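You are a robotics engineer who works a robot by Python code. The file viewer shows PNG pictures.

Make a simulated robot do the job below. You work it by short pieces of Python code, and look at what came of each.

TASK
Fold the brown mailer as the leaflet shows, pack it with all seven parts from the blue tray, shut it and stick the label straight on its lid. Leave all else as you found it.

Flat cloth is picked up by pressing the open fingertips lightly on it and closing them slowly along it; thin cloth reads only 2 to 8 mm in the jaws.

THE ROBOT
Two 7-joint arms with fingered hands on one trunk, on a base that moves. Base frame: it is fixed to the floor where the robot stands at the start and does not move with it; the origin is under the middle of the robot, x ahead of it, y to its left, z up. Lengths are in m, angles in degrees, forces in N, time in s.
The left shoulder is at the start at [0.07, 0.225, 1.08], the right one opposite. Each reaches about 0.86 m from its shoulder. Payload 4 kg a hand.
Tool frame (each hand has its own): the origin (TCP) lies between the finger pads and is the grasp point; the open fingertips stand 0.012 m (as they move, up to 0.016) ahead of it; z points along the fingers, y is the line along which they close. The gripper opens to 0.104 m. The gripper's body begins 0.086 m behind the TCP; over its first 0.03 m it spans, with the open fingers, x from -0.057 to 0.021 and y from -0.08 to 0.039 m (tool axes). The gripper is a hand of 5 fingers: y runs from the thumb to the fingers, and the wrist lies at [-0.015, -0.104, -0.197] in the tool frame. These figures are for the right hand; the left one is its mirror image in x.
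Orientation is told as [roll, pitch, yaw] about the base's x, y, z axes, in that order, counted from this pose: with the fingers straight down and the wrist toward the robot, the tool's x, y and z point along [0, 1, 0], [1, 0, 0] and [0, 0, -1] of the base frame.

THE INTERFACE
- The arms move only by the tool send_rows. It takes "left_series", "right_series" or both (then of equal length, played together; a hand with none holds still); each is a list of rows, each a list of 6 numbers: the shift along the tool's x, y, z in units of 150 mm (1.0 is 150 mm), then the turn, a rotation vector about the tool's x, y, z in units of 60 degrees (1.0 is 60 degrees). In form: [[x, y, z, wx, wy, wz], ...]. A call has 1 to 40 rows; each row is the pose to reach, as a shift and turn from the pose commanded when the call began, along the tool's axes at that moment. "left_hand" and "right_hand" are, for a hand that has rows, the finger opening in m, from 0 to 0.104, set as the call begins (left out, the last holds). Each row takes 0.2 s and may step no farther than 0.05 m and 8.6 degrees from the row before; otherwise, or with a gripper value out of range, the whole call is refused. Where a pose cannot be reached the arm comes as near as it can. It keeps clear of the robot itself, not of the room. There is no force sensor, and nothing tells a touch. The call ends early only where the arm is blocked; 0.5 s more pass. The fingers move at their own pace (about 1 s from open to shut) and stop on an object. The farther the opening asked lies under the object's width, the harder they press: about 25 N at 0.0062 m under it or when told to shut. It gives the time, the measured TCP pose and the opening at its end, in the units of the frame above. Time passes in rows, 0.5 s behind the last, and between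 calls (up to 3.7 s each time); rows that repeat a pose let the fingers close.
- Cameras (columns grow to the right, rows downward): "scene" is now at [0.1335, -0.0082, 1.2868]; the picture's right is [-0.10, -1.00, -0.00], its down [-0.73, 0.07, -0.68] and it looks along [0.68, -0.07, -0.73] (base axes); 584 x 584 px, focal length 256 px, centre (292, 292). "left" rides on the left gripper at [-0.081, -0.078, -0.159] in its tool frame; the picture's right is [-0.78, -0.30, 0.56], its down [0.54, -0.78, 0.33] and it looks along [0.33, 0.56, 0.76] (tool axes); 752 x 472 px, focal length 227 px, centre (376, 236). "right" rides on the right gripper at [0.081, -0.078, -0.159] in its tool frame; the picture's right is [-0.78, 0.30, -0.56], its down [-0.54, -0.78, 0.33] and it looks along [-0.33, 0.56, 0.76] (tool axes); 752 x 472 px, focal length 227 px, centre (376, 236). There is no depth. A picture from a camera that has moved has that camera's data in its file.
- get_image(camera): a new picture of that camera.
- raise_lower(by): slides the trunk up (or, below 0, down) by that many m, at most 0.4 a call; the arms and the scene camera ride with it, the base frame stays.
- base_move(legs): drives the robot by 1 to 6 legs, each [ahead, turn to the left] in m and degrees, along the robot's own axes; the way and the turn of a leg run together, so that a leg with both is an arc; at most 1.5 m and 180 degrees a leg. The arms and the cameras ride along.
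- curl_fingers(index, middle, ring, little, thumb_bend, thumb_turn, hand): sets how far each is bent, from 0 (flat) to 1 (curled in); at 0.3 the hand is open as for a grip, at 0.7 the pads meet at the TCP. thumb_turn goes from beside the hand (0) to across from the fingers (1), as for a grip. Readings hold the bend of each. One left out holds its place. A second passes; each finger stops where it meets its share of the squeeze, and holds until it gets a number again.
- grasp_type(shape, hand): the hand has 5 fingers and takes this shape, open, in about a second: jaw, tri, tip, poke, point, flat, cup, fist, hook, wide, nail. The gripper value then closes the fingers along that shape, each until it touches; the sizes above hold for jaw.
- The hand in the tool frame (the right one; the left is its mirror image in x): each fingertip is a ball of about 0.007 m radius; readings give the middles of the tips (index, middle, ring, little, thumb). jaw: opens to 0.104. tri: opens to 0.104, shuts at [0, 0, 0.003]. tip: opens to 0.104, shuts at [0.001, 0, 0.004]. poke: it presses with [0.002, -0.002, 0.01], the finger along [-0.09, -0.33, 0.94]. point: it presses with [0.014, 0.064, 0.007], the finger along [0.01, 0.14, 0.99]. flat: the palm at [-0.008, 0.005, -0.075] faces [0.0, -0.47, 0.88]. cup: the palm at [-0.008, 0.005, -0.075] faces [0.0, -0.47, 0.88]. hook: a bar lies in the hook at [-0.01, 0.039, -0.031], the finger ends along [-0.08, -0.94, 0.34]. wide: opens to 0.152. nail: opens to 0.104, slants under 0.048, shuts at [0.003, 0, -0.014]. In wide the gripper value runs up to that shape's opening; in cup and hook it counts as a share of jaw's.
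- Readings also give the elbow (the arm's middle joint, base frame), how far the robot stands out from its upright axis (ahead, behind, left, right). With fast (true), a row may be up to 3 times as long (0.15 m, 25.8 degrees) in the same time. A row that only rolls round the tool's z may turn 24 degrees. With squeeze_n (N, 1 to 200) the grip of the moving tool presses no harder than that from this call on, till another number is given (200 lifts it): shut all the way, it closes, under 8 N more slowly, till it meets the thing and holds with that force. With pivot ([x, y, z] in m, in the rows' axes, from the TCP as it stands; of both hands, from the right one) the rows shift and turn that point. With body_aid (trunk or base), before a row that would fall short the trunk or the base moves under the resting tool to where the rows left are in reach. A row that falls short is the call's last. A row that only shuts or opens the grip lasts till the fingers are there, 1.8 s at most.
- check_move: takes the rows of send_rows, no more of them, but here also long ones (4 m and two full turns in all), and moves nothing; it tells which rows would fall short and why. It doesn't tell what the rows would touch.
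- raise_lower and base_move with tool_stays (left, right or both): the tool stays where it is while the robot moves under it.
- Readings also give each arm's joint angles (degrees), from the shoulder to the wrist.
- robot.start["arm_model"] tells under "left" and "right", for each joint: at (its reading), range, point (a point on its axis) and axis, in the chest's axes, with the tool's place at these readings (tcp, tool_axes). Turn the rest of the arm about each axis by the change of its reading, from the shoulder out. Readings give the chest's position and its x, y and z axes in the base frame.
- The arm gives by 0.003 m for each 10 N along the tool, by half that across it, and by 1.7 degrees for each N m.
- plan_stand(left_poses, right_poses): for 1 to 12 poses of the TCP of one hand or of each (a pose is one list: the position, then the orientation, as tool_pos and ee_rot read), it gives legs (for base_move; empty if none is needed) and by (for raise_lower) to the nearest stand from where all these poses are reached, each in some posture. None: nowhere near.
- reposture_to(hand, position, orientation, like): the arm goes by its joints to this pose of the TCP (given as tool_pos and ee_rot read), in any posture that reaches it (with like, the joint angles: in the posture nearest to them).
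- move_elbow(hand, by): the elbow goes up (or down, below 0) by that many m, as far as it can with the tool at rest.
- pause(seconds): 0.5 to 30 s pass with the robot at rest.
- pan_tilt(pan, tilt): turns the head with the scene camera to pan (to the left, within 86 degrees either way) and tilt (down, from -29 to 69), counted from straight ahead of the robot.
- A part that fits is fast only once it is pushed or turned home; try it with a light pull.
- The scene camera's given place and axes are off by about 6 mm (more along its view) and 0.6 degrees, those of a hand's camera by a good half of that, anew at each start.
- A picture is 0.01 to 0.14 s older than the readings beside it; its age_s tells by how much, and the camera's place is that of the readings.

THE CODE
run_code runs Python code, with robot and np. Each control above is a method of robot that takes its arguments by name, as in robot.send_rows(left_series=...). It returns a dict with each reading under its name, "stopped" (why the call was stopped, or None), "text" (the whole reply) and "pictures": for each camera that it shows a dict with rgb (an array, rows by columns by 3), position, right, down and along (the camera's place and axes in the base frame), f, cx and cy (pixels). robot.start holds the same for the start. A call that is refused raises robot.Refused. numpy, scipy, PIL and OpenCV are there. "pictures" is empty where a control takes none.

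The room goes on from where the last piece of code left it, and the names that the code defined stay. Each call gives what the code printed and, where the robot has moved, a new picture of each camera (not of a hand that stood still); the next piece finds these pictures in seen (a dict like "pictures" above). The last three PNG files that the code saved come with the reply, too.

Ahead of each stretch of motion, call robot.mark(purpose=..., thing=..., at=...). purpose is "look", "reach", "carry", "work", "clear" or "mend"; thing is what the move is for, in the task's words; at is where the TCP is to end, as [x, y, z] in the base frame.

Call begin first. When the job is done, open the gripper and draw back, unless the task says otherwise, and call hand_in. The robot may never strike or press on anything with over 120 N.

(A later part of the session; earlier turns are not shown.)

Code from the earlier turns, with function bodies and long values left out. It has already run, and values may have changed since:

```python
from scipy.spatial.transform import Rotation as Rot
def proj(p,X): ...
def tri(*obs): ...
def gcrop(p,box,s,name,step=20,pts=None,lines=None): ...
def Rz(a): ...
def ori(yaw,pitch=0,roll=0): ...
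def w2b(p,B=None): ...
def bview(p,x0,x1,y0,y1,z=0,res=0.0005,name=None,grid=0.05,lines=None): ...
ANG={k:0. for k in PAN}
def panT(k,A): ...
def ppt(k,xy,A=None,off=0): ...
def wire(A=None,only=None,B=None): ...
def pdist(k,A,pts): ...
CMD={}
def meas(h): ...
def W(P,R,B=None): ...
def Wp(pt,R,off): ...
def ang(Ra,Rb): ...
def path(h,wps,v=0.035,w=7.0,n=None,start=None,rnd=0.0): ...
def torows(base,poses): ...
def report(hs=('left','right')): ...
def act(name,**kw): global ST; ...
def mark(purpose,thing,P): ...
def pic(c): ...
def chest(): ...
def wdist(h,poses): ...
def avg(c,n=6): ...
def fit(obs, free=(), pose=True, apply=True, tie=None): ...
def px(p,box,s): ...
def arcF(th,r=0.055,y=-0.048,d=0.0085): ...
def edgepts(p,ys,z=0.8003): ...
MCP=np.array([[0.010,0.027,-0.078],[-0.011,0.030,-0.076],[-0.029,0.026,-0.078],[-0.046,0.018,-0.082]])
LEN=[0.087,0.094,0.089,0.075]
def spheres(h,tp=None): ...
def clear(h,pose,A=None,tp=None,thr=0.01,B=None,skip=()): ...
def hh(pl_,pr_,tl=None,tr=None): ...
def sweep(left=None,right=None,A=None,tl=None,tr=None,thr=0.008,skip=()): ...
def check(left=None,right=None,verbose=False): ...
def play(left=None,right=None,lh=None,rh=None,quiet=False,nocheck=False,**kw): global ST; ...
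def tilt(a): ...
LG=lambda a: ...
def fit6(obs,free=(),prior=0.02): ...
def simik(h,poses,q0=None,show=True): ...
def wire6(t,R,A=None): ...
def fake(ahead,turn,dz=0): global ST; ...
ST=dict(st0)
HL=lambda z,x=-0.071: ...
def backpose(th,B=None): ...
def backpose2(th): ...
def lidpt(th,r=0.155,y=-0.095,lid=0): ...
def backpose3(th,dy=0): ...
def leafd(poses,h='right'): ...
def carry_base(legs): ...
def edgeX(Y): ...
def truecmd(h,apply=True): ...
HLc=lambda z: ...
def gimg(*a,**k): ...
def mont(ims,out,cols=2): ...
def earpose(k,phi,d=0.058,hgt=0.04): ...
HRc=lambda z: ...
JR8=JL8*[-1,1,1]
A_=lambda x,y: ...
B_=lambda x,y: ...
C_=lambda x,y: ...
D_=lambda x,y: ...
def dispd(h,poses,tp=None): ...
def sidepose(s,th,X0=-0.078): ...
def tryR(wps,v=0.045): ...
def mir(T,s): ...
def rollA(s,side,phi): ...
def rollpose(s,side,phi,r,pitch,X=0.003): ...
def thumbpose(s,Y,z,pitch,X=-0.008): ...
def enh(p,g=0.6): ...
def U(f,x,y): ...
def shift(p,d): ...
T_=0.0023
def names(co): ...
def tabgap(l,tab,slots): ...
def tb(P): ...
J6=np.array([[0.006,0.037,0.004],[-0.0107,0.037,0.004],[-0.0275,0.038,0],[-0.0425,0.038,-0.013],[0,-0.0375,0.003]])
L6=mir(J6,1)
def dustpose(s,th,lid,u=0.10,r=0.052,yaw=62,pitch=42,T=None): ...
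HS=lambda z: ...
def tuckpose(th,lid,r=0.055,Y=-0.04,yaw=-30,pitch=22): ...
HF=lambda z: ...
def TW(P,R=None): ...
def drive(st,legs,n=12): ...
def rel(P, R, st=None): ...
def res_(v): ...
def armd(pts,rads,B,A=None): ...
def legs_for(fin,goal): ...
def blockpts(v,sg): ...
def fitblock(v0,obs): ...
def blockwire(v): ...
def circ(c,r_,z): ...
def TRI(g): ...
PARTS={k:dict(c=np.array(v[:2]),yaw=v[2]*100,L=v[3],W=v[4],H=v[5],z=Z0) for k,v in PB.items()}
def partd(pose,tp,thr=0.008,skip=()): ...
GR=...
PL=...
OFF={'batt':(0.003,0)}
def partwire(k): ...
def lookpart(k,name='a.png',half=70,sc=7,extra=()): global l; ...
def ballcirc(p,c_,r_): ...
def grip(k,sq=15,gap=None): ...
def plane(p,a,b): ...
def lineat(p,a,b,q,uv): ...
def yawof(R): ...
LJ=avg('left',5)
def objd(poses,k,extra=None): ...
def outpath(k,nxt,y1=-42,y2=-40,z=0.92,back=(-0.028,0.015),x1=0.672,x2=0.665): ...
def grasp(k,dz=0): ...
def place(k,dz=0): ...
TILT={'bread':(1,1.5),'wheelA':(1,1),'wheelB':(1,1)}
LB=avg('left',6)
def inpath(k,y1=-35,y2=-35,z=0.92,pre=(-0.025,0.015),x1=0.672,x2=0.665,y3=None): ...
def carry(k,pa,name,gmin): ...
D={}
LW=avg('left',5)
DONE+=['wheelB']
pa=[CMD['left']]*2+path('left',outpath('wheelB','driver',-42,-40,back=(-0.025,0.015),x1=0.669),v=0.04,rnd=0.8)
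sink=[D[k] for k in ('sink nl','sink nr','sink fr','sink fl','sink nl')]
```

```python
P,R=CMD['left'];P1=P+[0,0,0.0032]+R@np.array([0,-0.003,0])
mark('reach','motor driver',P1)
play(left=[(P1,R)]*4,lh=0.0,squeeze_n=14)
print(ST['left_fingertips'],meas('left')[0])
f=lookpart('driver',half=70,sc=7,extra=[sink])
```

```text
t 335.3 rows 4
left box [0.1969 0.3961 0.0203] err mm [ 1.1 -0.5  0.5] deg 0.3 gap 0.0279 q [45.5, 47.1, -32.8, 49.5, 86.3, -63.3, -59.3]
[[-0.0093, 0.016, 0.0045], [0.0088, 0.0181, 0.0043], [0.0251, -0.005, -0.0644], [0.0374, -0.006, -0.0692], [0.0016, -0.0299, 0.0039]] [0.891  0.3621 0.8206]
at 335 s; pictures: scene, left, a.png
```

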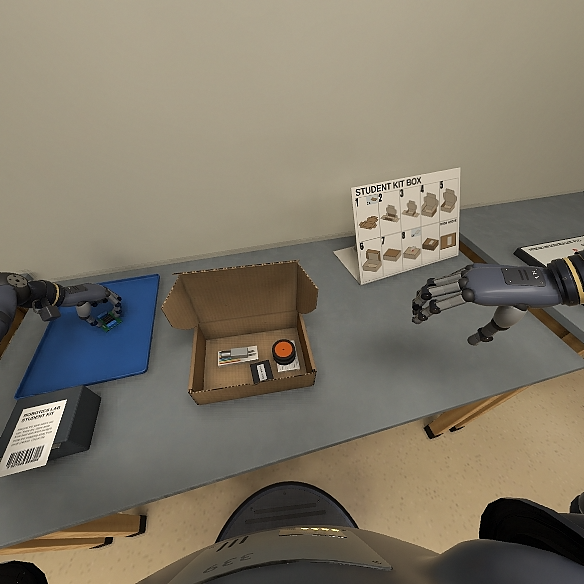

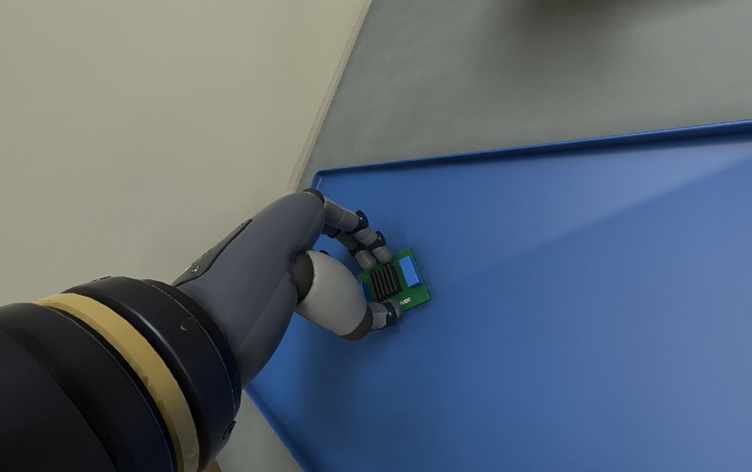

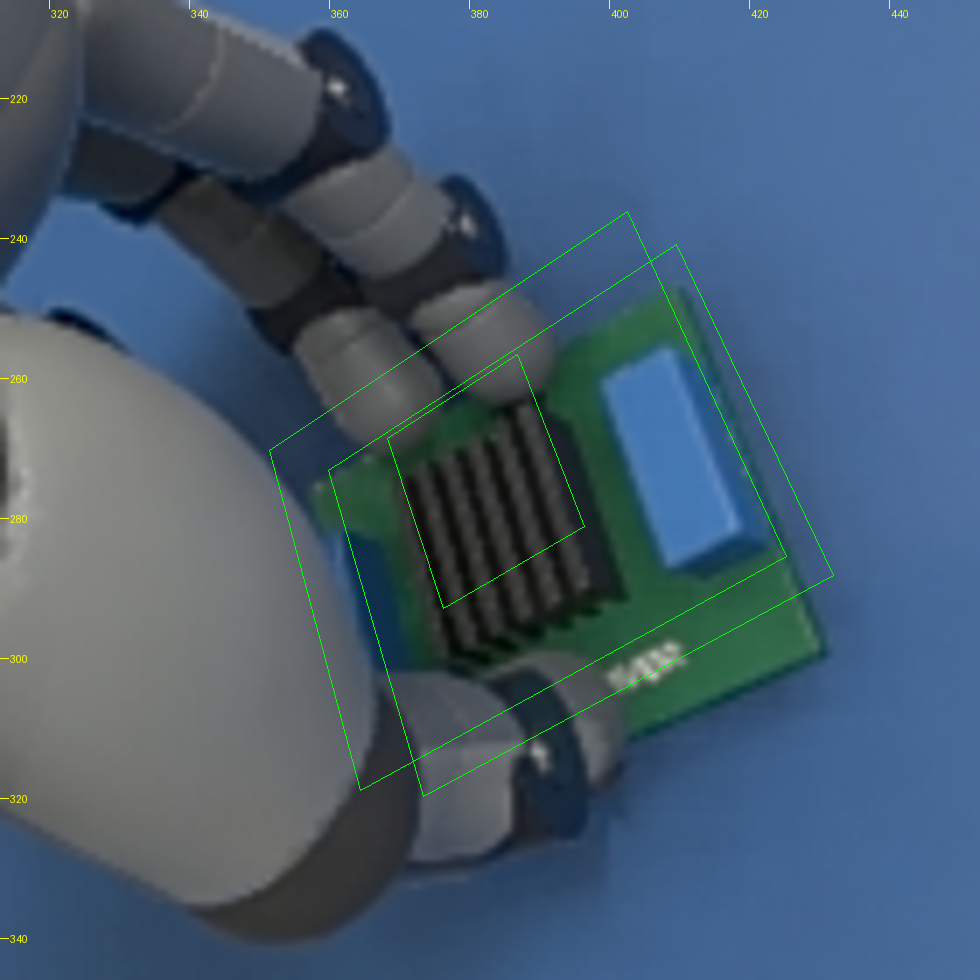

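```python
r=robot.get_image(camera='left');print({k:v for k,v in r.items() if k not in('pictures','text')}); print(r['text'][:1500])
f=lookpart('driver',half=50,sc=10)
```

```text
{'stopped': None, 'taken': ''}
taken
at 335 s; pictures: a.png
```

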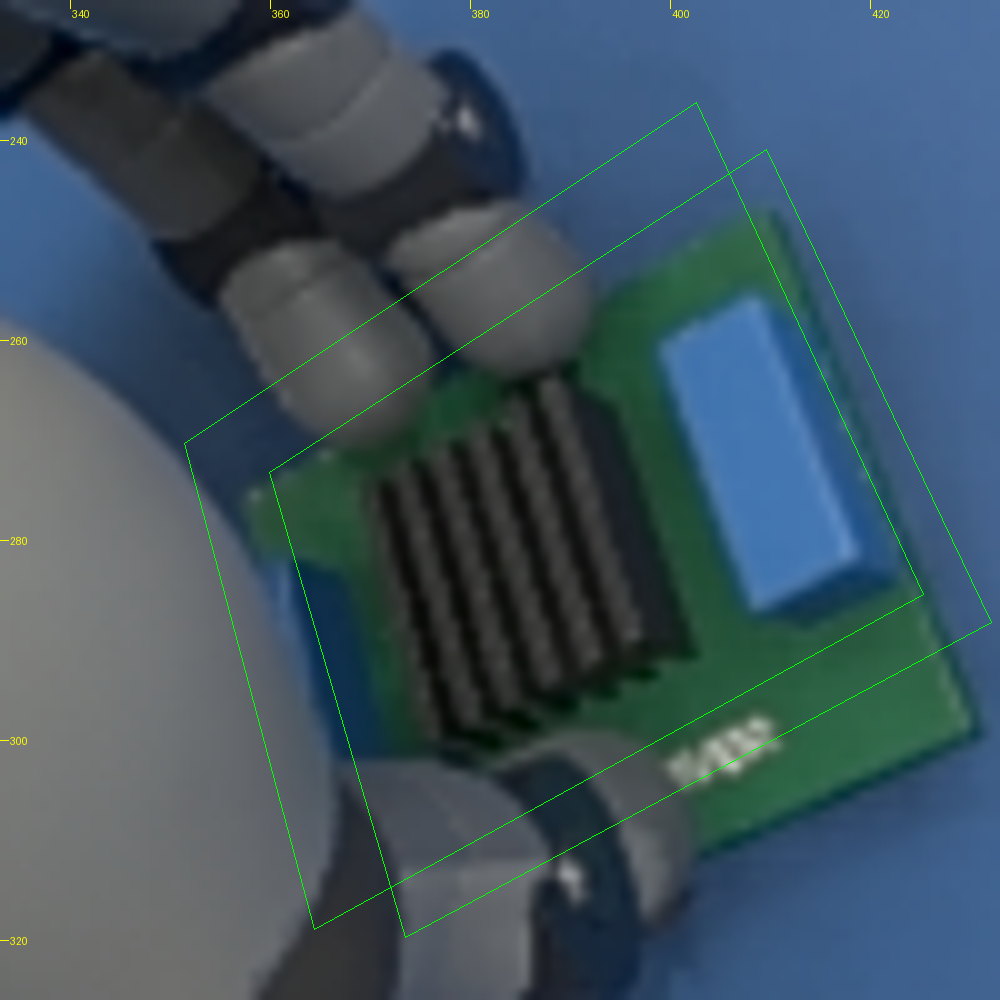

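```python
l0=avg('left',4)
P,R=CMD['left'];mark('carry','motor driver',place('driver')[0])
play(left=path('left',[(P+[0,0,0.012],R)],n=2))
print(ST['left_fingertips'],meas('left')[0])
l1=avg('left',4)
gcrop(enh(l0,0.7),(335,225,440,330),8,'a.png',step=10);gcrop(enh(l1,0.7),(335,225,440,330),8,'b.png',step=10)
```

```text
t 336.0 rows 2
left box [0.1968 0.395  0.0313] err mm [ 1.  -1.6 -0.5] deg 0.3 gap 0.0274 q [46.0, 47.9, -32.7, 51.2, 86.0, -64.2, -57.7]
[[-0.0093, 0.016, 0.0045], [0.0085, 0.0179, 0.004], [0.0262, -0.0042, -0.065], [0.0374, -0.0064, -0.0698], [0.0016, -0.0299, 0.0039]] [0.891  0.361  0.8316]
at 336 s; pictures: scene, left, a.png, b.png
```

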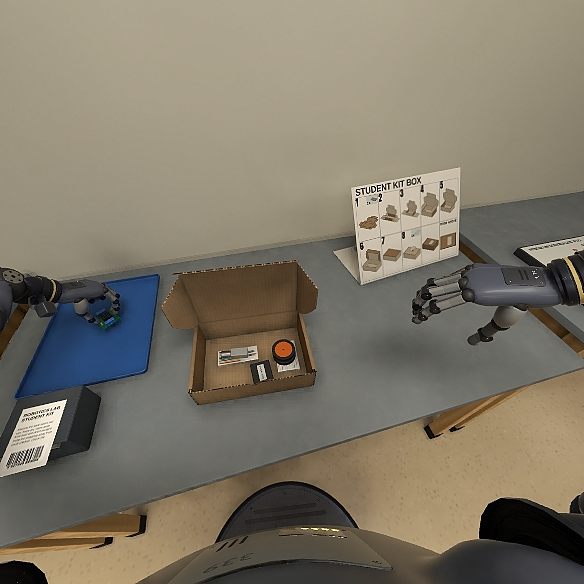

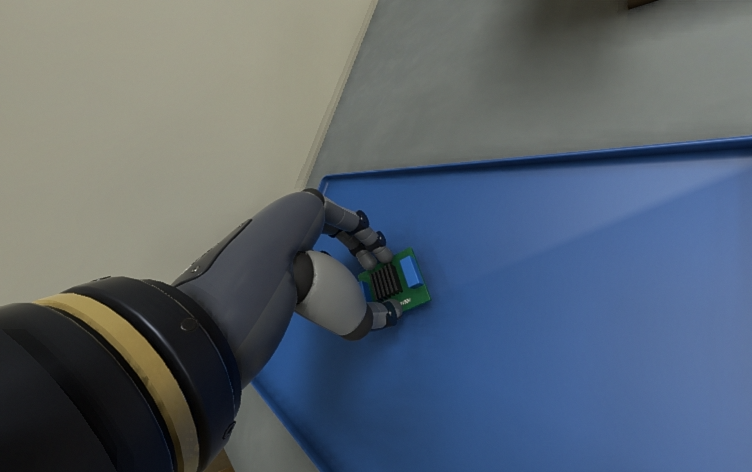

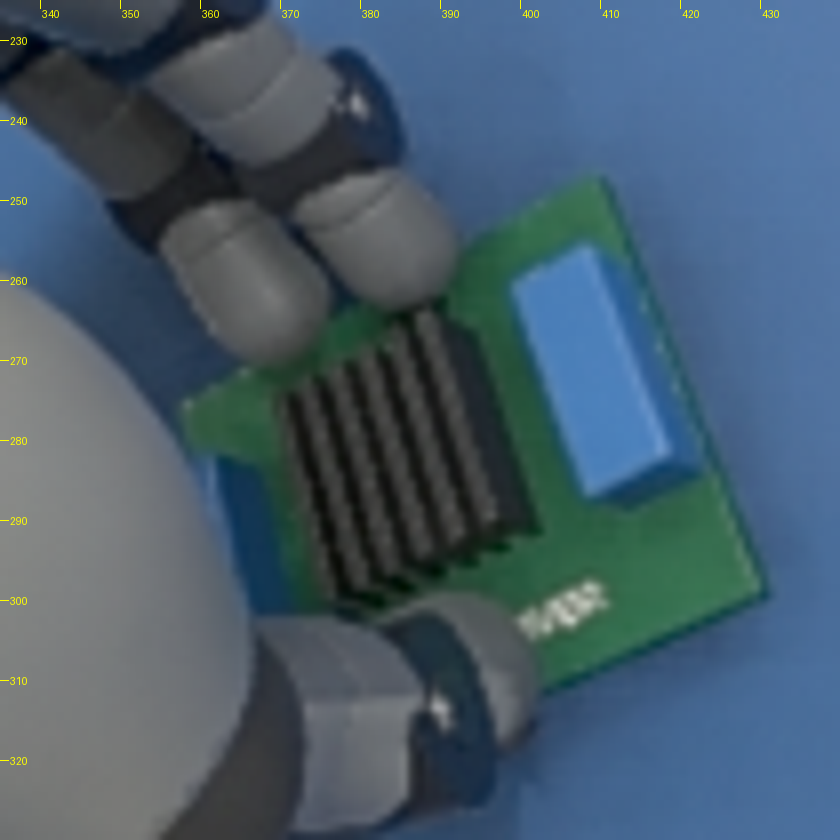

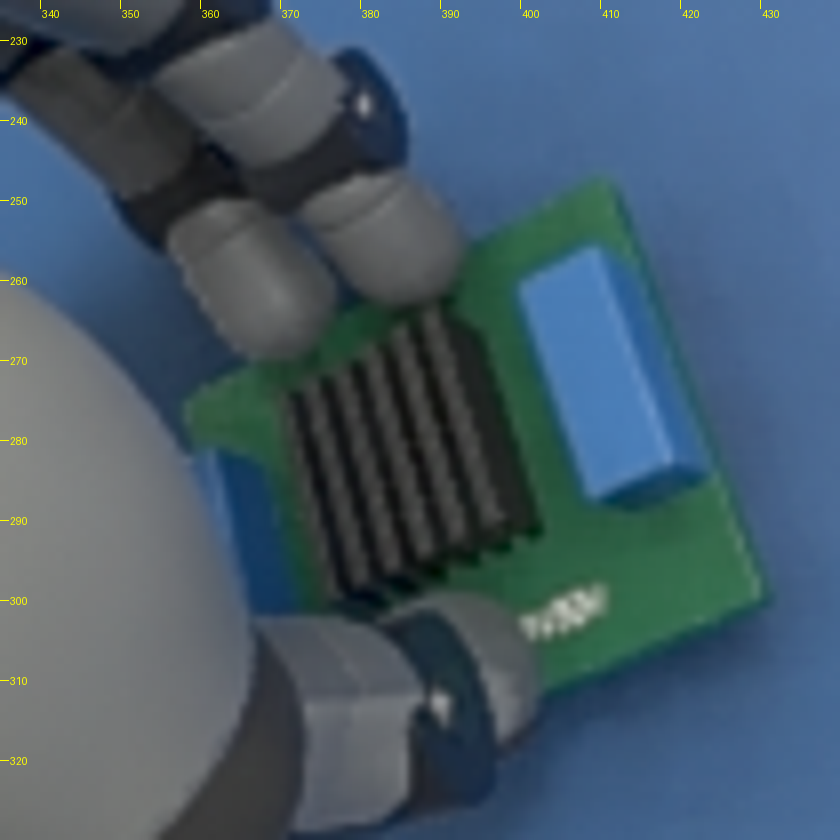

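```python
from scipy.optimize import least_squares
P,R=meas('left')
obj=np.array([[-0.03,0.0235,0],[-0.03,-0.0235,0],[0.03,0.0235,0],[-0.03,0.012,-0.01],[-0.03,-0.012,-0.01],[-0.0205,0.012,-0.01],[-0.0205,-0.012,-0.01],[-0.0105,0.0138,-0.0095],[-0.0105,-0.0095,-0.0095],[0.0105,0.0138,-0.0095],[0.0105,-0.0095,-0.0095]])
uv=np.array([[410,247],[430.3,299.7],[357.7,275.5],[409,255.5],[419.3,281.7],[399.5,260.3],[408.7,287],[389.3,263.5],[397.3,290],[370.3,274.5],[377,299.3]])
def res(x): return (proj(l1,(obj@Rot.from_rotvec(x[3:]).as_matrix().T+x[:3])@R.T+P)-uv).ravel()
o=least_squares(res,[0,-0.008,0.012,0,0,0]);print(o.x[:3].round(4),np.degrees(o.x[3:]).round(1),np.abs(o.fun).max())
GR['driver']=(-38.4,0.023,0.045,0.0145);PL['driver']=(-0.039,0.056,0,-86)
pp=place('driver');cs=w2b((np.vstack([obj[:3],[[0.03,-0.0235,0]]])@Rot.from_rotvec(o.x[3:]).as_matrix().T+o.x[:3])@pp[1].T+pp[0]);print(cs.round(4))
tp=np.array(ST['left_fingertips'])
pa=path('left',inpath('driver',-55,-62,pre=(-0.02,0.008),x1=0.672,y3=-68),v=0.04,rnd=0.8)
sweep(left=pa,tl=tp,thr=0.014,skip=['floor']);print(wdist('left',pa).round(2),min(objd(pa,'driver')),dispd('left',pa,tp),check(pa))
print(clear('left',pa[-1],tp=TRI(0.05),thr=0.02))
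```

```text
[ 0.0017 -0.0047  0.0113] [ 0.4 -0.5  3.9] 1.0276898117258497
[[-0.0674  0.0371  0.0054]
 [-0.0674  0.0841  0.005 ]
 [-0.0074  0.0371  0.006 ]
 [-0.0074  0.0841  0.0055]]
16 L {'dustL:wrist': 13} R {} 
17 L {'table:index_tip': 5, 'table:thumb_tip': 5, 'table:middle_tip': 6, 'dustL:wrist': 12, 'table:index': 13, 'table:middle': 13} R {} 
[0.59 0.57 0.54 0.5  0.47 0.43 0.4  0.37 0.34 0.32 0.31 0.3  0.3  0.32 0.35 0.37 0.38 0.39] (10, 'front') 0.063 True
{'floor:thumb_tip': 3, 'floor:index_tip': 4, 'floor:middle_tip': 4, 'table:index_tip': 6, 'table:middle_tip': 6, 'table:thumb_tip': 6, 'floor:middle': 11, 'floor:index': 12, 'dustL:wrist': 12, 'floor:thumb': 14, 'innerL:thumb': 14, 'table:index': 14, 'table:middle': 14, 'stripL:thumb': 15, 'table:thumb': 16, 'earFL:thumb': 18}
at 336 s; pictures: scene
```

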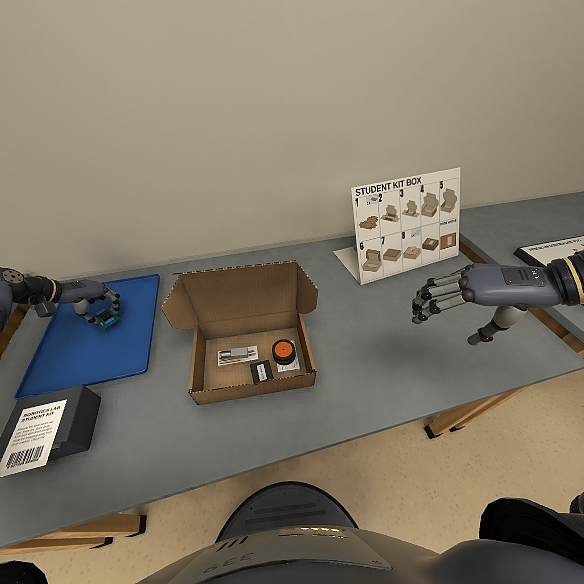

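```python
PL['driver']=(-0.0405,0.056,0,-86)
pa=path('left',inpath('driver',-55,-62,pre=(-0.014,0.008),x1=0.672,y3=-70),v=0.038,rnd=0.8)
sweep(left=pa,tl=tp,thr=0.011,skip=['floor']);print(min(objd(pa,'driver')))
mark('carry','motor driver',pa[-1][0])
play(left=pa)
```

```text
17 L {'table:thumb_tip': 5, 'table:index_tip': 5, 'table:middle_tip': 6} R {} 
(11, 'front')
t 340.7 rows 18
left box [-0.0393  0.0566  0.0196] err mm [1.2 0.6 2.8] deg 0.3 gap 0.0273 q [30.2, 44.4, -50.2, 113.4, 70.4, -63.5, -33.4]
at 341 s; pictures: scene, left
```

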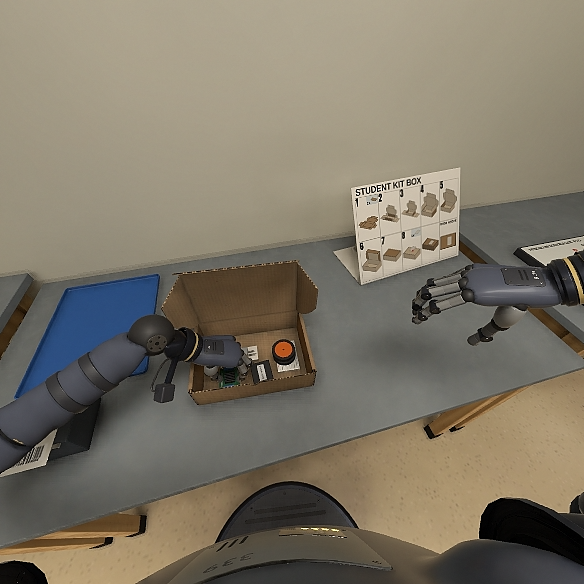

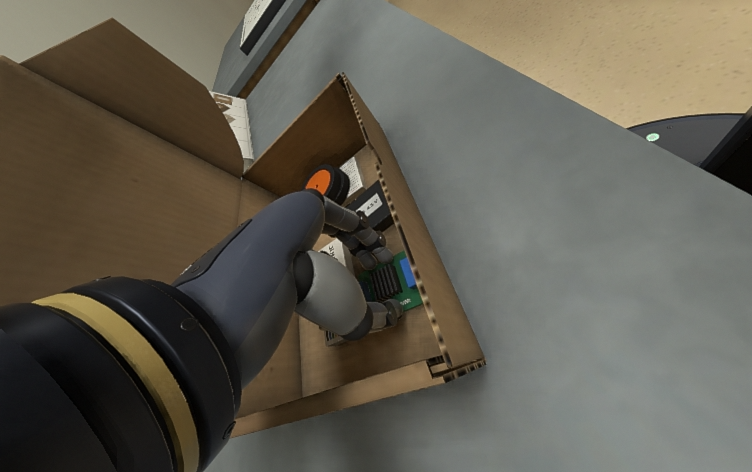

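```python
DONE+=['driver']
print(J6,L6,JR8,ST['right_fingertips'],T_)
print(MCP,LEN)
```

```text
[[ 0.006   0.037   0.004 ]
 [-0.0107  0.037   0.004 ]
 [-0.0275  0.038   0.    ]
 [-0.0425  0.038  -0.013 ]
 [ 0.     -0.0375  0.003 ]] [[-0.006   0.037   0.004 ]
 [ 0.0107  0.037   0.004 ]
 [ 0.0275  0.038   0.    ]
 [ 0.0425  0.038  -0.013 ]
 [-0.     -0.0375  0.003 ]] [[ 0.006  0.047  0.003]
 [-0.011  0.047  0.004]
 [-0.027  0.048  0.   ]
 [-0.043  0.046 -0.014]
 [-0.    -0.048  0.003]] [[0.0056, 0.0467, 0.0037], [-0.0111, 0.048, 0.0045], [-0.0279, 0.0473, -0.0004], [-0.0421, 0.0479, -0.0143], [0.0005, -0.0481, 0.0023]] 0.0023
[[ 0.01   0.027 -0.078]
 [-0.011  0.03  -0.076]
 [-0.029  0.026 -0.078]
 [-0.046  0.018 -0.082]] [0.087, 0.094, 0.089, 0.075]
at 341 s; pictures: none, as the robot has not moved
```

```python
def JW(g,s=-1):
    y=g/2+0.007;return mir(np.array([[0.006,y,0.0037],[-0.011,y,0.0043],[-0.0277,y+0.001,0],[-0.0425,y+0.0005,-0.0135],[0,-y-0.0008,0.0027]]),s)
def LA(lam): return 90+90-ANG['back']-lam   # lid fold angle for an opening angle lam
def Tpose(s,lam,th,u,w,yaw,pitch,roll,g):
    n='L' if s>0 else 'R';A={'dust'+n:th,'lid':LA(lam)}
    p=ppt('dust'+n,(0.165+u,s*(0.121+w)),A,-0.0087)
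    return Wp(p,ori(-s*yaw,pitch,s*roll),JW(g,s)[4])
def dists(h,pose,A,tp,panels):
    c,rad,nm=spheres(h,tp);q=w2b(c@pose[1].T+pose[0]);A={**ANG,**A};return {k:(pdist(k,A,q)-rad) for k in panels},nm
def evalT(lam,th,u,w,yaw,pitch,roll,g):
    A={'dustL':th,'dustR':th,'lid':LA(lam)};po=Tpose(1,lam,th,u,w,yaw,pitch,roll,g)
    d,nm=dists('left',po,A,JW(g,1),['lid','tuck','dustL','stripL','sideL','back'])
    tip=np.array([n.endswith('_tip') and n!='thumb_tip' for n in nm]);tt=nm=='thumb_tip';th_=nm=='thumb'
    ft=d['lid'][tip].min();oth=min(d['lid'][~tip].min(),d['tuck'].min(),d['dustL'][~tt&~th_].min(),d['stripL'].min(),d['back'].min())
    Rk,t=panT('lid',{**ANG,**A});f=(w2b(po[0]+po[1]@JW(g,1)[0])-t)@Rk
    return ft,oth,d['dustL'][th_].min(),f[0]-0.165,f[1],f[2]
print(ppt('lid',(0.165,0)),ppt('lid',(0.334,0),{'lid':LA(0)}),ppt('front',(-0.163,0)))
for lam,th in ((90,62),(82,80),(72,95),(55,95),(35,95),(22,95)):
    res=[]
    for yaw in range(45,91,5):
        for pitch in range(10,46,5):
            for roll in (-10,0,10):
                e=evalT(lam,th,0.13,0.032,yaw,pitch,roll,0.07)
                if e[0]>-0.001 and e[5]<0 and e[3]<0.16 and e[1]>0.002: res.append((round(e[0]*1000),yaw,pitch,roll,round(e[1]*1000),round(e[2]*1000),round(e[3],3),round(e[4],3)))
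    print(lam,len(res));
    for r_ in sorted(res)[:60]:
        if r_[3]==0:print('   ',r_)
```

```text
[0.0844 0.     0.0796] [-0.0846  0.      0.0796] [-0.0901  0.      0.0776]
90 30
    (9, 55, 20, 0, 6, 2, np.float64(0.158), np.float64(0.075))
    (10, 55, 15, 0, 7, 2, np.float64(0.151), np.float64(0.073))
    (11, 55, 10, 0, 8, 1, np.float64(0.144), np.float64(0.072))
    (15, 50, 20, 0, 12, 2, np.float64(0.158), np.float64(0.079))
    (16, 50, 15, 0, 13, 1, np.float64(0.151), np.float64(0.077))
    (17, 50, 10, 0, 14, 1, np.float64(0.144), np.float64(0.076))
    (20, 45, 20, 0, 17, 1, np.float64(0.158), np.float64(0.083))
    (22, 45, 15, 0, 17, 1, np.float64(0.151), np.float64(0.081))
    (23, 45, 10, 0, 14, 0, np.float64(0.144), np.float64(0.08))
82 31
    (6, 55, 10, 0, 7, 3, np.float64(0.138), np.float64(0.063))
    (6, 55, 20, 0, 6, 4, np.float64(0.152), np.float64(0.066))
    (6, 55, 25, 0, 5, 5, np.float64(0.159), np.float64(0.068))
    (7, 55, 15, 0, 6, 4, np.float64(0.145), np.float64(0.064))
    (11, 50, 25, 0, 10, 4, np.float64(0.158), np.float64(0.072))
    (12, 50, 10, 0, 9, 3, np.float64(0.137), np.float64(0.067))
    (12, 50, 20, 0, 11, 4, np.float64(0.151), np.float64(0.07))
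    (13, 50, 15, 0, 12, 3, np.float64(0.144), np.float64(0.068))
    (17, 45, 25, 0, 15, 4, np.float64(0.158), np.float64(0.076))
    (18, 45, 10, 0, 8, 2, np.float64(0.136), np.float64(0.072))
    (18, 45, 15, 0, 10, 3, np.float64(0.143), np.float64(0.073))
    (18, 45, 20, 0, 14, 3, np.float64(0.151), np.float64(0.074))
72 43
    (1, 60, 20, 0, 3, 5, np.float64(0.146), np.float64(0.055))
    (2, 60, 25, 0, 3, 6, np.float64(0.153), np.float64(0.057))
    (2, 60, 30, 0, 3, 7, np.float64(0.16), np.float64(0.06))
    (4, 55, 10, 0, 5, 3, np.float64(0.13), np.float64(0.055))
    (6, 55, 15, 0, 8, 4, np.float64(0.137), np.float64(0.056))
    (7, 55, 20, 0, 8, 5, np.float64(0.144), np.float64(0.058))
    (7, 55, 25, 0, 9, 6, np.float64(0.151), np.float64(0.06))
    (8, 55, 30, 0, 8, 6, np.float64(0.158), np.float64(0.063))
    (10, 50, 10, 0, 4, 3, np.float64(0.128), np.float64(0.059))
    (12, 50, 15, 0, 8, 4, np.float64(0.135), np.float64(0.06))
    (12, 50, 20, 0, 10, 4, np.float64(0.142), np.float64(0.062))
    (13, 50, 25, 0, 13, 5, np.float64(0.149), np.float64(0.064))
    (13, 50, 30, 0, 13, 6, np.float64(0.156), np.float64(0.066))
    (16, 45, 10, 0, 4, 3, np.float64(0.126), np.float64(0.063))
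    (17, 45, 15, 0, 6, 3, np.float64(0.133), np.float64(0.065))
    (18, 45, 20, 0, 9, 4, np.float64(0.141), np.float64(0.066))
    (18, 45, 25, 0, 11, 5, np.float64(0.148), np.float64(0.068))
    (18, 45, 30, 0, 14, 5, np.float64(0.155), np.float64(0.07))
55 99
    (-1, 70, 30, 0, 2, 7, np.float64(0.153), np.float64(0.055))
    (1, 60, 15, 0, 5, 4, np.float64(0.127), np.float64(0.053))
    (2, 55, 10, 0, 7, 3, np.float64(0.117), np.float64(0.055))
    (2, 65, 25, 0, 5, 6, np.float64(0.143), np.float64(0.054))
    (2, 70, 35, 0, 5, 8, np.float64(0.159), np.float64(0.059))
    (4, 60, 20, 0, 8, 5, np.float64(0.133), np.float64(0.055))
    (4, 65, 30, 0, 7, 7, np.float64(0.149), np.float64(0.057))
    (6, 55, 15, 0, 10, 4, np.float64(0.123), np.float64(0.056))
    (6, 65, 35, 0, 9, 7, np.float64(0.155), np.float64(0.061))
    (7, 50, 10, 0, 8, 3, np.float64(0.113), np.float64(0.059))
    (7, 60, 25, 0, 10, 6, np.float64(0.139), np.float64(0.057))
    (9, 55, 20, 0, 13, 5, np.float64(0.129), np.float64(0.058))
    (9, 60, 30, 0, 12, 6, np.float64(0.146), np.float64(0.06))
    (11, 50, 15, 0, 11, 3, np.float64(0.12), np.float64(0.06))
    (11, 60, 35, 0, 14, 7, np.float64(0.152), np.float64(0.063))
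    (12, 45, 10, 0, 7, 2, np.float64(0.11), np.float64(0.063))
    (12, 55, 25, 0, 15, 5, np.float64(0.136), np.float64(0.06))
    (13, 60, 40, 0, 15, 8, np.float64(0.158), np.float64(0.067))
    (14, 50, 20, 0, 14, 4, np.float64(0.126), np.float64(0.062))
    (14, 55, 30, 0, 17, 6, np.float64(0.143), np.float64(0.063))
    (15, 45, 15, 0, 10, 3, np.float64(0.116), np.float64(0.065))
35 135
    (0, 70, 25, 0, 6, 6, np.float64(0.133), np.float64(0.052))
    (1, 55, 15, 0, 7, 3, np.float64(0.107), np.float64(0.056))
    (1, 75, 30, 0, 7, 7, np.float64(0.143), np.float64(0.054))
    (2, 45, 10, 0, 3, 2, np.float64(0.093), np.float64(0.063))
    (2, 60, 20, 0, 8, 5, np.float64(0.118), np.float64(0.055))
    (2, 80, 35, 0, 7, 8, np.float64(0.152), np.float64(0.057))
    (3, 65, 25, 0, 9, 6, np.float64(0.128), np.float64(0.054))
    (4, 50, 15, 0, 7, 3, np.float64(0.103), np.float64(0.06))
    (5, 70, 30, 0, 10, 7, np.float64(0.138), np.float64(0.055))
    (5, 75, 35, 0, 11, 8, np.float64(0.147), np.float64(0.058))
    (6, 55, 20, 0, 12, 4, np.float64(0.113), np.float64(0.058))
    (6, 80, 40, 0, 11, 9, np.float64(0.156), np.float64(0.061))
    (7, 45, 15, 0, 6, 3, np.float64(0.098), np.float64(0.065))
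    (7, 60, 25, 0, 13, 5, np.float64(0.123), np.float64(0.057))
    (8, 65, 30, 0, 13, 6, np.float64(0.133), np.float64(0.057))
    (9, 50, 20, 0, 11, 4, np.float64(0.108), np.float64(0.062))
    (9, 70, 35, 0, 14, 7, np.float64(0.142), np.float64(0.059))
    (10, 55, 25, 0, 15, 5, np.float64(0.118), np.float64(0.06))
    (10, 75, 40, 0, 15, 8, np.float64(0.152), np.float64(0.062))
22 142
    (-1, 70, 25, 0, 6, 6, np.float64(0.124), np.float64(0.052))
    (0, 80, 30, 0, 7, 7, np.float64(0.139), np.float64(0.053))
    (1, 55, 20, 0, 8, 4, np.float64(0.103), np.float64(0.058))
    (1, 90, 35, 0, 8, 8, np.float64(0.153), np.float64(0.057))
    (2, 65, 25, 0, 8, 6, np.float64(0.118), np.float64(0.054))
    (3, 50, 20, 0, 8, 4, np.float64(0.097), np.float64(0.062))
    (3, 75, 30, 0, 8, 7, np.float64(0.133), np.float64(0.054))
    (4, 60, 25, 0, 8, 5, np.float64(0.112), np.float64(0.057))
    (4, 85, 35, 0, 8, 8, np.float64(0.148), np.float64(0.057))
    (5, 45, 20, 0, 8, 3, np.float64(0.092), np.float64(0.066))
    (5, 70, 30, 0, 8, 7, np.float64(0.127), np.float64(0.055))
    (6, 55, 25, 0, 8, 5, np.float64(0.107), np.float64(0.06))
    (6, 80, 35, 0, 8, 8, np.float64(0.142), np.float64(0.057))
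    (7, 65, 30, 0, 8, 6, np.float64(0.122), np.float64(0.057))
    (7, 90, 40, 0, 8, 9, np.float64(0.156), np.float64(0.061))
    (8, 50, 25, 0, 8, 4, np.float64(0.101), np.float64(0.064))
    (8, 75, 35, 0, 8, 8, np.float64(0.136), np.float64(0.058))
    (9, 85, 40, 0, 8, 9, np.float64(0.15), np.float64(0.061))
    (10, 45, 25, 0, 8, 4, np.float64(0.096), np.float64(0.068))
    (10, 60, 30, 0, 8, 6, np.float64(0.116), np.float64(0.06))
    (10, 70, 35, 0, 8, 7, np.float64(0.131), np.float64(0.059))
at 341 s; pictures: none, as the robot has not moved
```

```python
TP=dict(u=0.13,w=0.032,yaw=55,pitch=20,roll=0,g=0.07)
def TT(s,lam,th,**k): p={**TP,**k};return Tpose(s,lam,th,p['u'],p['w'],p['yaw'],p['pitch'],p['roll'],p['g'])
lam0=180-ANG['back']-ANG['lid'];print(lam0)
preL=shift(TT(1,lam0,62),[0.003,0.03,0]);preR=shift(TT(-1,lam0,62),[0.003,-0.03,0])
print(w2b(preL[0]),w2b(preR[0]))
P0,R0_=CMD['left']
outL=[CMD['left']]*2+path('left',[(P0+[0,0,0.014],R0_,0.012),(P0+[-0.004,0,0.05],R0_),W((-0.058,0.07,0.115),ori(-72,5))],v=0.035,rnd=0.8)
goL=path('left',[W((-0.06,0.16,0.155),ori(-62,12)),W((-0.01,0.235,0.205),ori(-55,20)),shift(preL,[-0.01,0.04,0]),preL],v=0.04,rnd=0.8,start=outL[-1])
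goR=path('right',[shift(preR,[-0.02,-0.055,0.005]),preR],v=0.04,rnd=0.8,n=len(goL))
sweep(left=outL[2:],tl=TRI(0.05),thr=0.012,skip=['floor']);print('--')
sweep(left=goL,right=goR,tl=JW(0.07,1),tr=JW(0.07,-1),thr=0.02);print(wdist('left',outL+goL).round(2),wdist('right',goR).round(2),len(outL),len(goL))
SW=[(lam0,62),(87,72),(83,82),(78,90),(72,95),(64,95),(56,95),(48,95),(40,95),(32,94),(26,93),(22,92)]
swL=[TT(1,*x) for x in SW];swR=[TT(-1,*x) for x in SW]
sweep(left=swL,right=swR,A=[{'lid':LA(l_),'dustL':t,'dustR':t} for l_,t in SW],tl=JW(0.07,1),tr=JW(0.07,-1),thr=0.009)
_=simik('left',outL[::3]+goL[::2]+swL[::2]+swL[-1:]);print();_=simik('right',goR[::2]+swR[::2]+swR[-1:])
print(check(outL+goL+swL,[CMD['right']]*len(outL)+goR+swR))
```

```text
90.85608379734747
[0.0877 0.1415 0.2271] [ 0.0877 -0.1415  0.2271]
--
2 L {'dustL:little_tip': 12, 'dustL:little': 13} R {} 
3 L {'dustL:ring': 19, 'dustL:middle': 19} R {} 
6 L {'dustL:index_tip': 19} R {} 
7 L {'lid:index_tip': 10, 'dustL:index_tip': 10, 'dustL:index': 10, 'lid:index': 11, 'tuck:index': 14, 'tuck:index_tip': 17} R {'lid:index_tip': 8, 'lid:index': 8, 'dustR:index_tip': 8, 'dustR:index': 10, 'tuck:index': 12, 'tuck:index_tip': 13} 
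8 L {'lid:index': 9, 'tuck:index': 9, 'lid:index_tip': 11, 'tuck:index_tip': 14, 'dustL:index': 16, 'dustL:index_tip': 17} R {'lid:index': 9, 'tuck:index': 9, 'lid:index_tip': 11, 'tuck:index_tip': 14, 'dustR:index': 16, 'dustR:index_tip': 17} 
[0.39 0.39 0.38 0.37 0.35 0.33 0.31 0.29 0.28 0.29 0.31 0.33 0.35 0.37 0.38 0.39] [0.31 0.32 0.33 0.34 0.36 0.38 0.39 0.41 0.41] 7 9
0 L {'dustL:thumb_tip': 0, 'dustL:thumb': 2, 'lid:index': 6, 'tuck:index': 6, 'lid:index_tip': 8} R {'dustR:thumb_tip': 0, 'dustR:thumb': 2, 'lid:index': 6, 'tuck:index': 6, 'lid:index_tip': 8} 
1 L {'dustL:thumb_tip': 0, 'dustL:thumb': 3, 'lid:index': 5, 'tuck:index': 5, 'lid:index_tip': 7} R {'dustR:thumb_tip': 0, 'dustR:thumb': 3, 'lid:index': 5, 'tuck:index': 5, 'lid:index_tip': 7} 
2 L {'dustL:thumb_tip': 0, 'lid:index': 4, 'tuck:index': 4, 'dustL:thumb': 4, 'lid:index_tip': 5} R {'dustR:thumb_tip': 0, 'lid:index': 4, 'tuck:index': 4, 'dustR:thumb': 4, 'lid:index_tip': 5} 
3 L {'dustL:thumb_tip': 0, 'dustL:thumb': 5, 'lid:index_tip': 6, 'lid:index': 6, 'tuck:index': 6} R {'dustR:thumb_tip': 0, 'dustR:thumb': 5, 'lid:index_tip': 6, 'lid:index': 6, 'tuck:index': 6} 
4 L {'dustL:thumb_tip': 0, 'dustL:thumb': 5, 'lid:index_tip': 7, 'lid:index': 8} R {'dustR:thumb_tip': 0, 'dustR:thumb': 5, 'lid:index_tip': 7, 'lid:index': 8} 
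5 L {'dustL:thumb_tip': 0, 'dustL:thumb': 5, 'lid:index_tip': 8} R {'dustR:thumb_tip': 0, 'dustR:thumb': 5, 'lid:index_tip': 8} 
6 L {'dustL:thumb_tip': 0, 'dustL:thumb': 5, 'lid:index_tip': 9} R {'dustR:thumb_tip': 0, 'dustR:thumb': 5, 'lid:index_tip': 9} 
7 L {'dustL:thumb_tip': 0, 'dustL:thumb': 4, 'lid:index_tip': 8} R {'dustR:thumb_tip': 0, 'dustR:thumb': 4, 'lid:index_tip': 8} 
8 L {'dustL:thumb_tip': 0, 'dustL:thumb': 4, 'lid:index_tip': 7} R {'dustR:thumb_tip': 0, 'dustR:thumb': 4, 'lid:index_tip': 7} 
9 L {'dustL:thumb_tip': 0, 'dustL:thumb': 4, 'lid:index_tip': 5} R {'dustR:thumb_tip': 0, 'dustR:thumb': 4, 'lid:index_tip': 5} 
10 L {'dustL:thumb_tip': 0, 'lid:index_tip': 3, 'dustL:thumb': 4, 'lid:middle_tip': 8} R {'dustR:thumb_tip': 0, 'lid:index_tip': 3, 'dustR:thumb': 4, 'lid:middle_tip': 8} 
11 L {'dustL:thumb_tip': 0, 'lid:index_tip': 1, 'dustL:thumb': 5, 'lid:middle_tip': 6, 'lid:index': 8, 'stripL:thumb_tip': 9, 'innerL:thumb_tip': 9} R {'dustR:thumb_tip': 0, 'lid:index_tip': 1, 'dustR:thumb': 5, 'lid:middle_tip': 6, 'lid:index': 8, 'stripR:thumb_tip': 9, 'innerR:thumb_tip': 9} 
[ 30.  45. -51. 113.  70. -63. -34.] err 0 margin 31 elbow [-0.22  0.41  0.19]
[ 33.  46. -50. 117.  72. -66. -30.] err 0 margin 27 elbow [-0.21  0.42  0.2 ]
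[ 32.  54. -43. 130.  69. -64.  -9.] err 0 margin 14 elbow [-0.23  0.45  0.23]
[ 27.  63. -37. 133.  74. -56. -10.] err 0 margin 11 elbow [-0.27  0.49  0.26]
[ 13.  86. -27. 133.  94. -34. -20.] err 0 margin 11 elbow [-0.32  0.53  0.37]
[ 19.  98. -33. 126. 127. -24. -47.] err 0 margin 18 elbow [-0.34  0.53  0.43]
[ 21.  71. -16. 118.  97. -50. -24.] err 0 margin 26 elbow [-0.29  0.51  0.3 ]
[ 38.  57. -28. 113.  84. -57. -14.] err 0 margin 31 elbow [-0.22  0.46  0.26]
[ 41.  54. -31. 115.  79. -58.  -9.] err 0 margin 29 elbow [-0.21  0.45  0.26]
[ 38.  55. -31. 120.  76. -56.  -4.] err 0 margin 24 elbow [-0.22  0.46  0.26]
[ 35.  57. -31. 126.  72. -54.  -0.] err 0 margin 18 elbow [-0.23  0.47  0.25]
[ 28.  61. -31. 130.  68. -49.   2.] err 0 margin 14 elbow [-0.26  0.48  0.26]
[ 21.  63. -32. 133.  63. -44.   3.] err 0 margin 11 elbow [-0.28  0.49  0.25]
[ 15.  63. -33. 133.  59. -39.   2.] err 0 margin 11 elbow [-0.29  0.49  0.25]
[ 14.  63. -33. 132.  58. -38.   2.] err 0 margin 12 elbow [-0.3   0.49  0.25]

[ 30. 105. -33. 130. 140. -42. -55.] err 0 margin 14 elbow [-0.45 -0.56  0.47]
[ 23.  74. -12. 125. 106. -58. -27.] err 0 margin 19 elbow [-0.37 -0.56  0.32]
[ 37.  60. -25. 119.  94. -62. -20.] err 0 margin 25 elbow [-0.31 -0.54  0.27]
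[ 45.  50. -33. 111.  85. -62. -17.] err 0 margin 33 elbow [-0.26 -0.5   0.25]
[ 50.  40. -39. 107.  77. -61. -12.] err 0 margin 37 elbow [-0.21 -0.46  0.24]
[ 51.  37. -42. 108.  72. -61.  -7.] err 0 margin 36 elbow [-0.2  -0.45  0.24]
[ 50.  38. -43. 114.  69. -60.  -3.] err 0 margin 30 elbow [-0.21 -0.45  0.24]
[ 47.  40. -44. 119.  66. -59.   1.] err 0 margin 25 elbow [-0.22 -0.46  0.23]
[ 42.  43. -45. 124.  62. -57.   3.] err 0 margin 20 elbow [-0.24 -0.47  0.22]
[ 36.  45. -46. 127.  58. -53.   3.] err 0 margin 17 elbow [-0.27 -0.48  0.21]
[ 31.  46. -47. 127.  54. -49.   2.] err 0 margin 17 elbow [-0.29 -0.48  0.2 ]
[ 30.  46. -48. 126.  54. -47.   1.] err 0 margin 18 elbow [-0.29 -0.48  0.2 ]
True
at 341 s; pictures: scene
```

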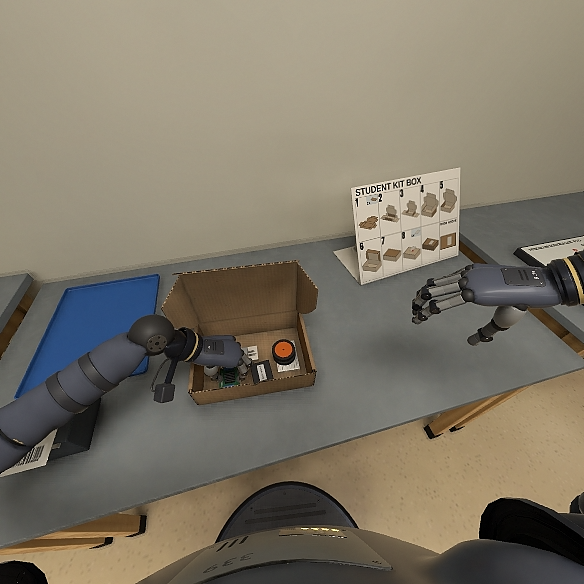

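```python
st=(P0+[0,0,0.0015],R0_)
outL=[st]*2+path('left',[(P0+[0,0,0.014],R0_,0.012),(P0+[-0.004,0,0.05],R0_),W((-0.058,0.075,0.118),ori(-72,5)),W((-0.055,0.18,0.13),ori(-64,12)),W((0.02,0.25,0.16),ori(-56,19))],v=0.038,rnd=0.8,start=st)
sweep(left=outL[2:],tl=TRI(0.05),thr=0.014,skip=['floor']);print(wdist('left',outL).round(2),clear('left',outL[-1],tp=JW(0.104,1),thr=0.03))
mark('clear','motor driver',outL[5][0])
play(left=outL[:6],lh=0.050,quiet=True)
mark('reach','left dust flap',preL[0])
play(left=outL[6:])
act('grasp_type',shape='jaw',hand='left');print(ST['left_fingertips'])
s=avg('scene',6);l=avg('left',4);r=avg('right',4)
bview(enh(s,0.7),-0.11,0.11,-0.15,0.15,z=0.012,res=0.0003,name='a.png',grid=0.02)
gcrop(enh(s,0.7),(150,245,335,415),6,'b.png',step=10,lines=wire())
gcrop(enh(l,0.7),(200,0,752,472),2.2,'c.png',step=20,lines=wire())
```

```text
[0.38 0.38 0.38 0.36 0.34 0.31 0.3  0.3  0.31 0.33 0.35 0.38] {}
t 344.1 rows 6
left box [0.0208 0.2507 0.1628] err mm [0.8 0.7 2.8] deg 0.2 gap 0.0502 q [6.4, 88.3, -20.8, 115.1, 124.8, -31.6, -52.7]
[[-0.0058, 0.0558, 0.0044], [0.0107, 0.0584, 0.0044], [0.0278, 0.0549, 0.0014], [0.0435, 0.0481, -0.0151], [0.0, -0.059, 0.0015]]
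at 345 s; pictures: scene, left, a.png, b.png, c.png
```

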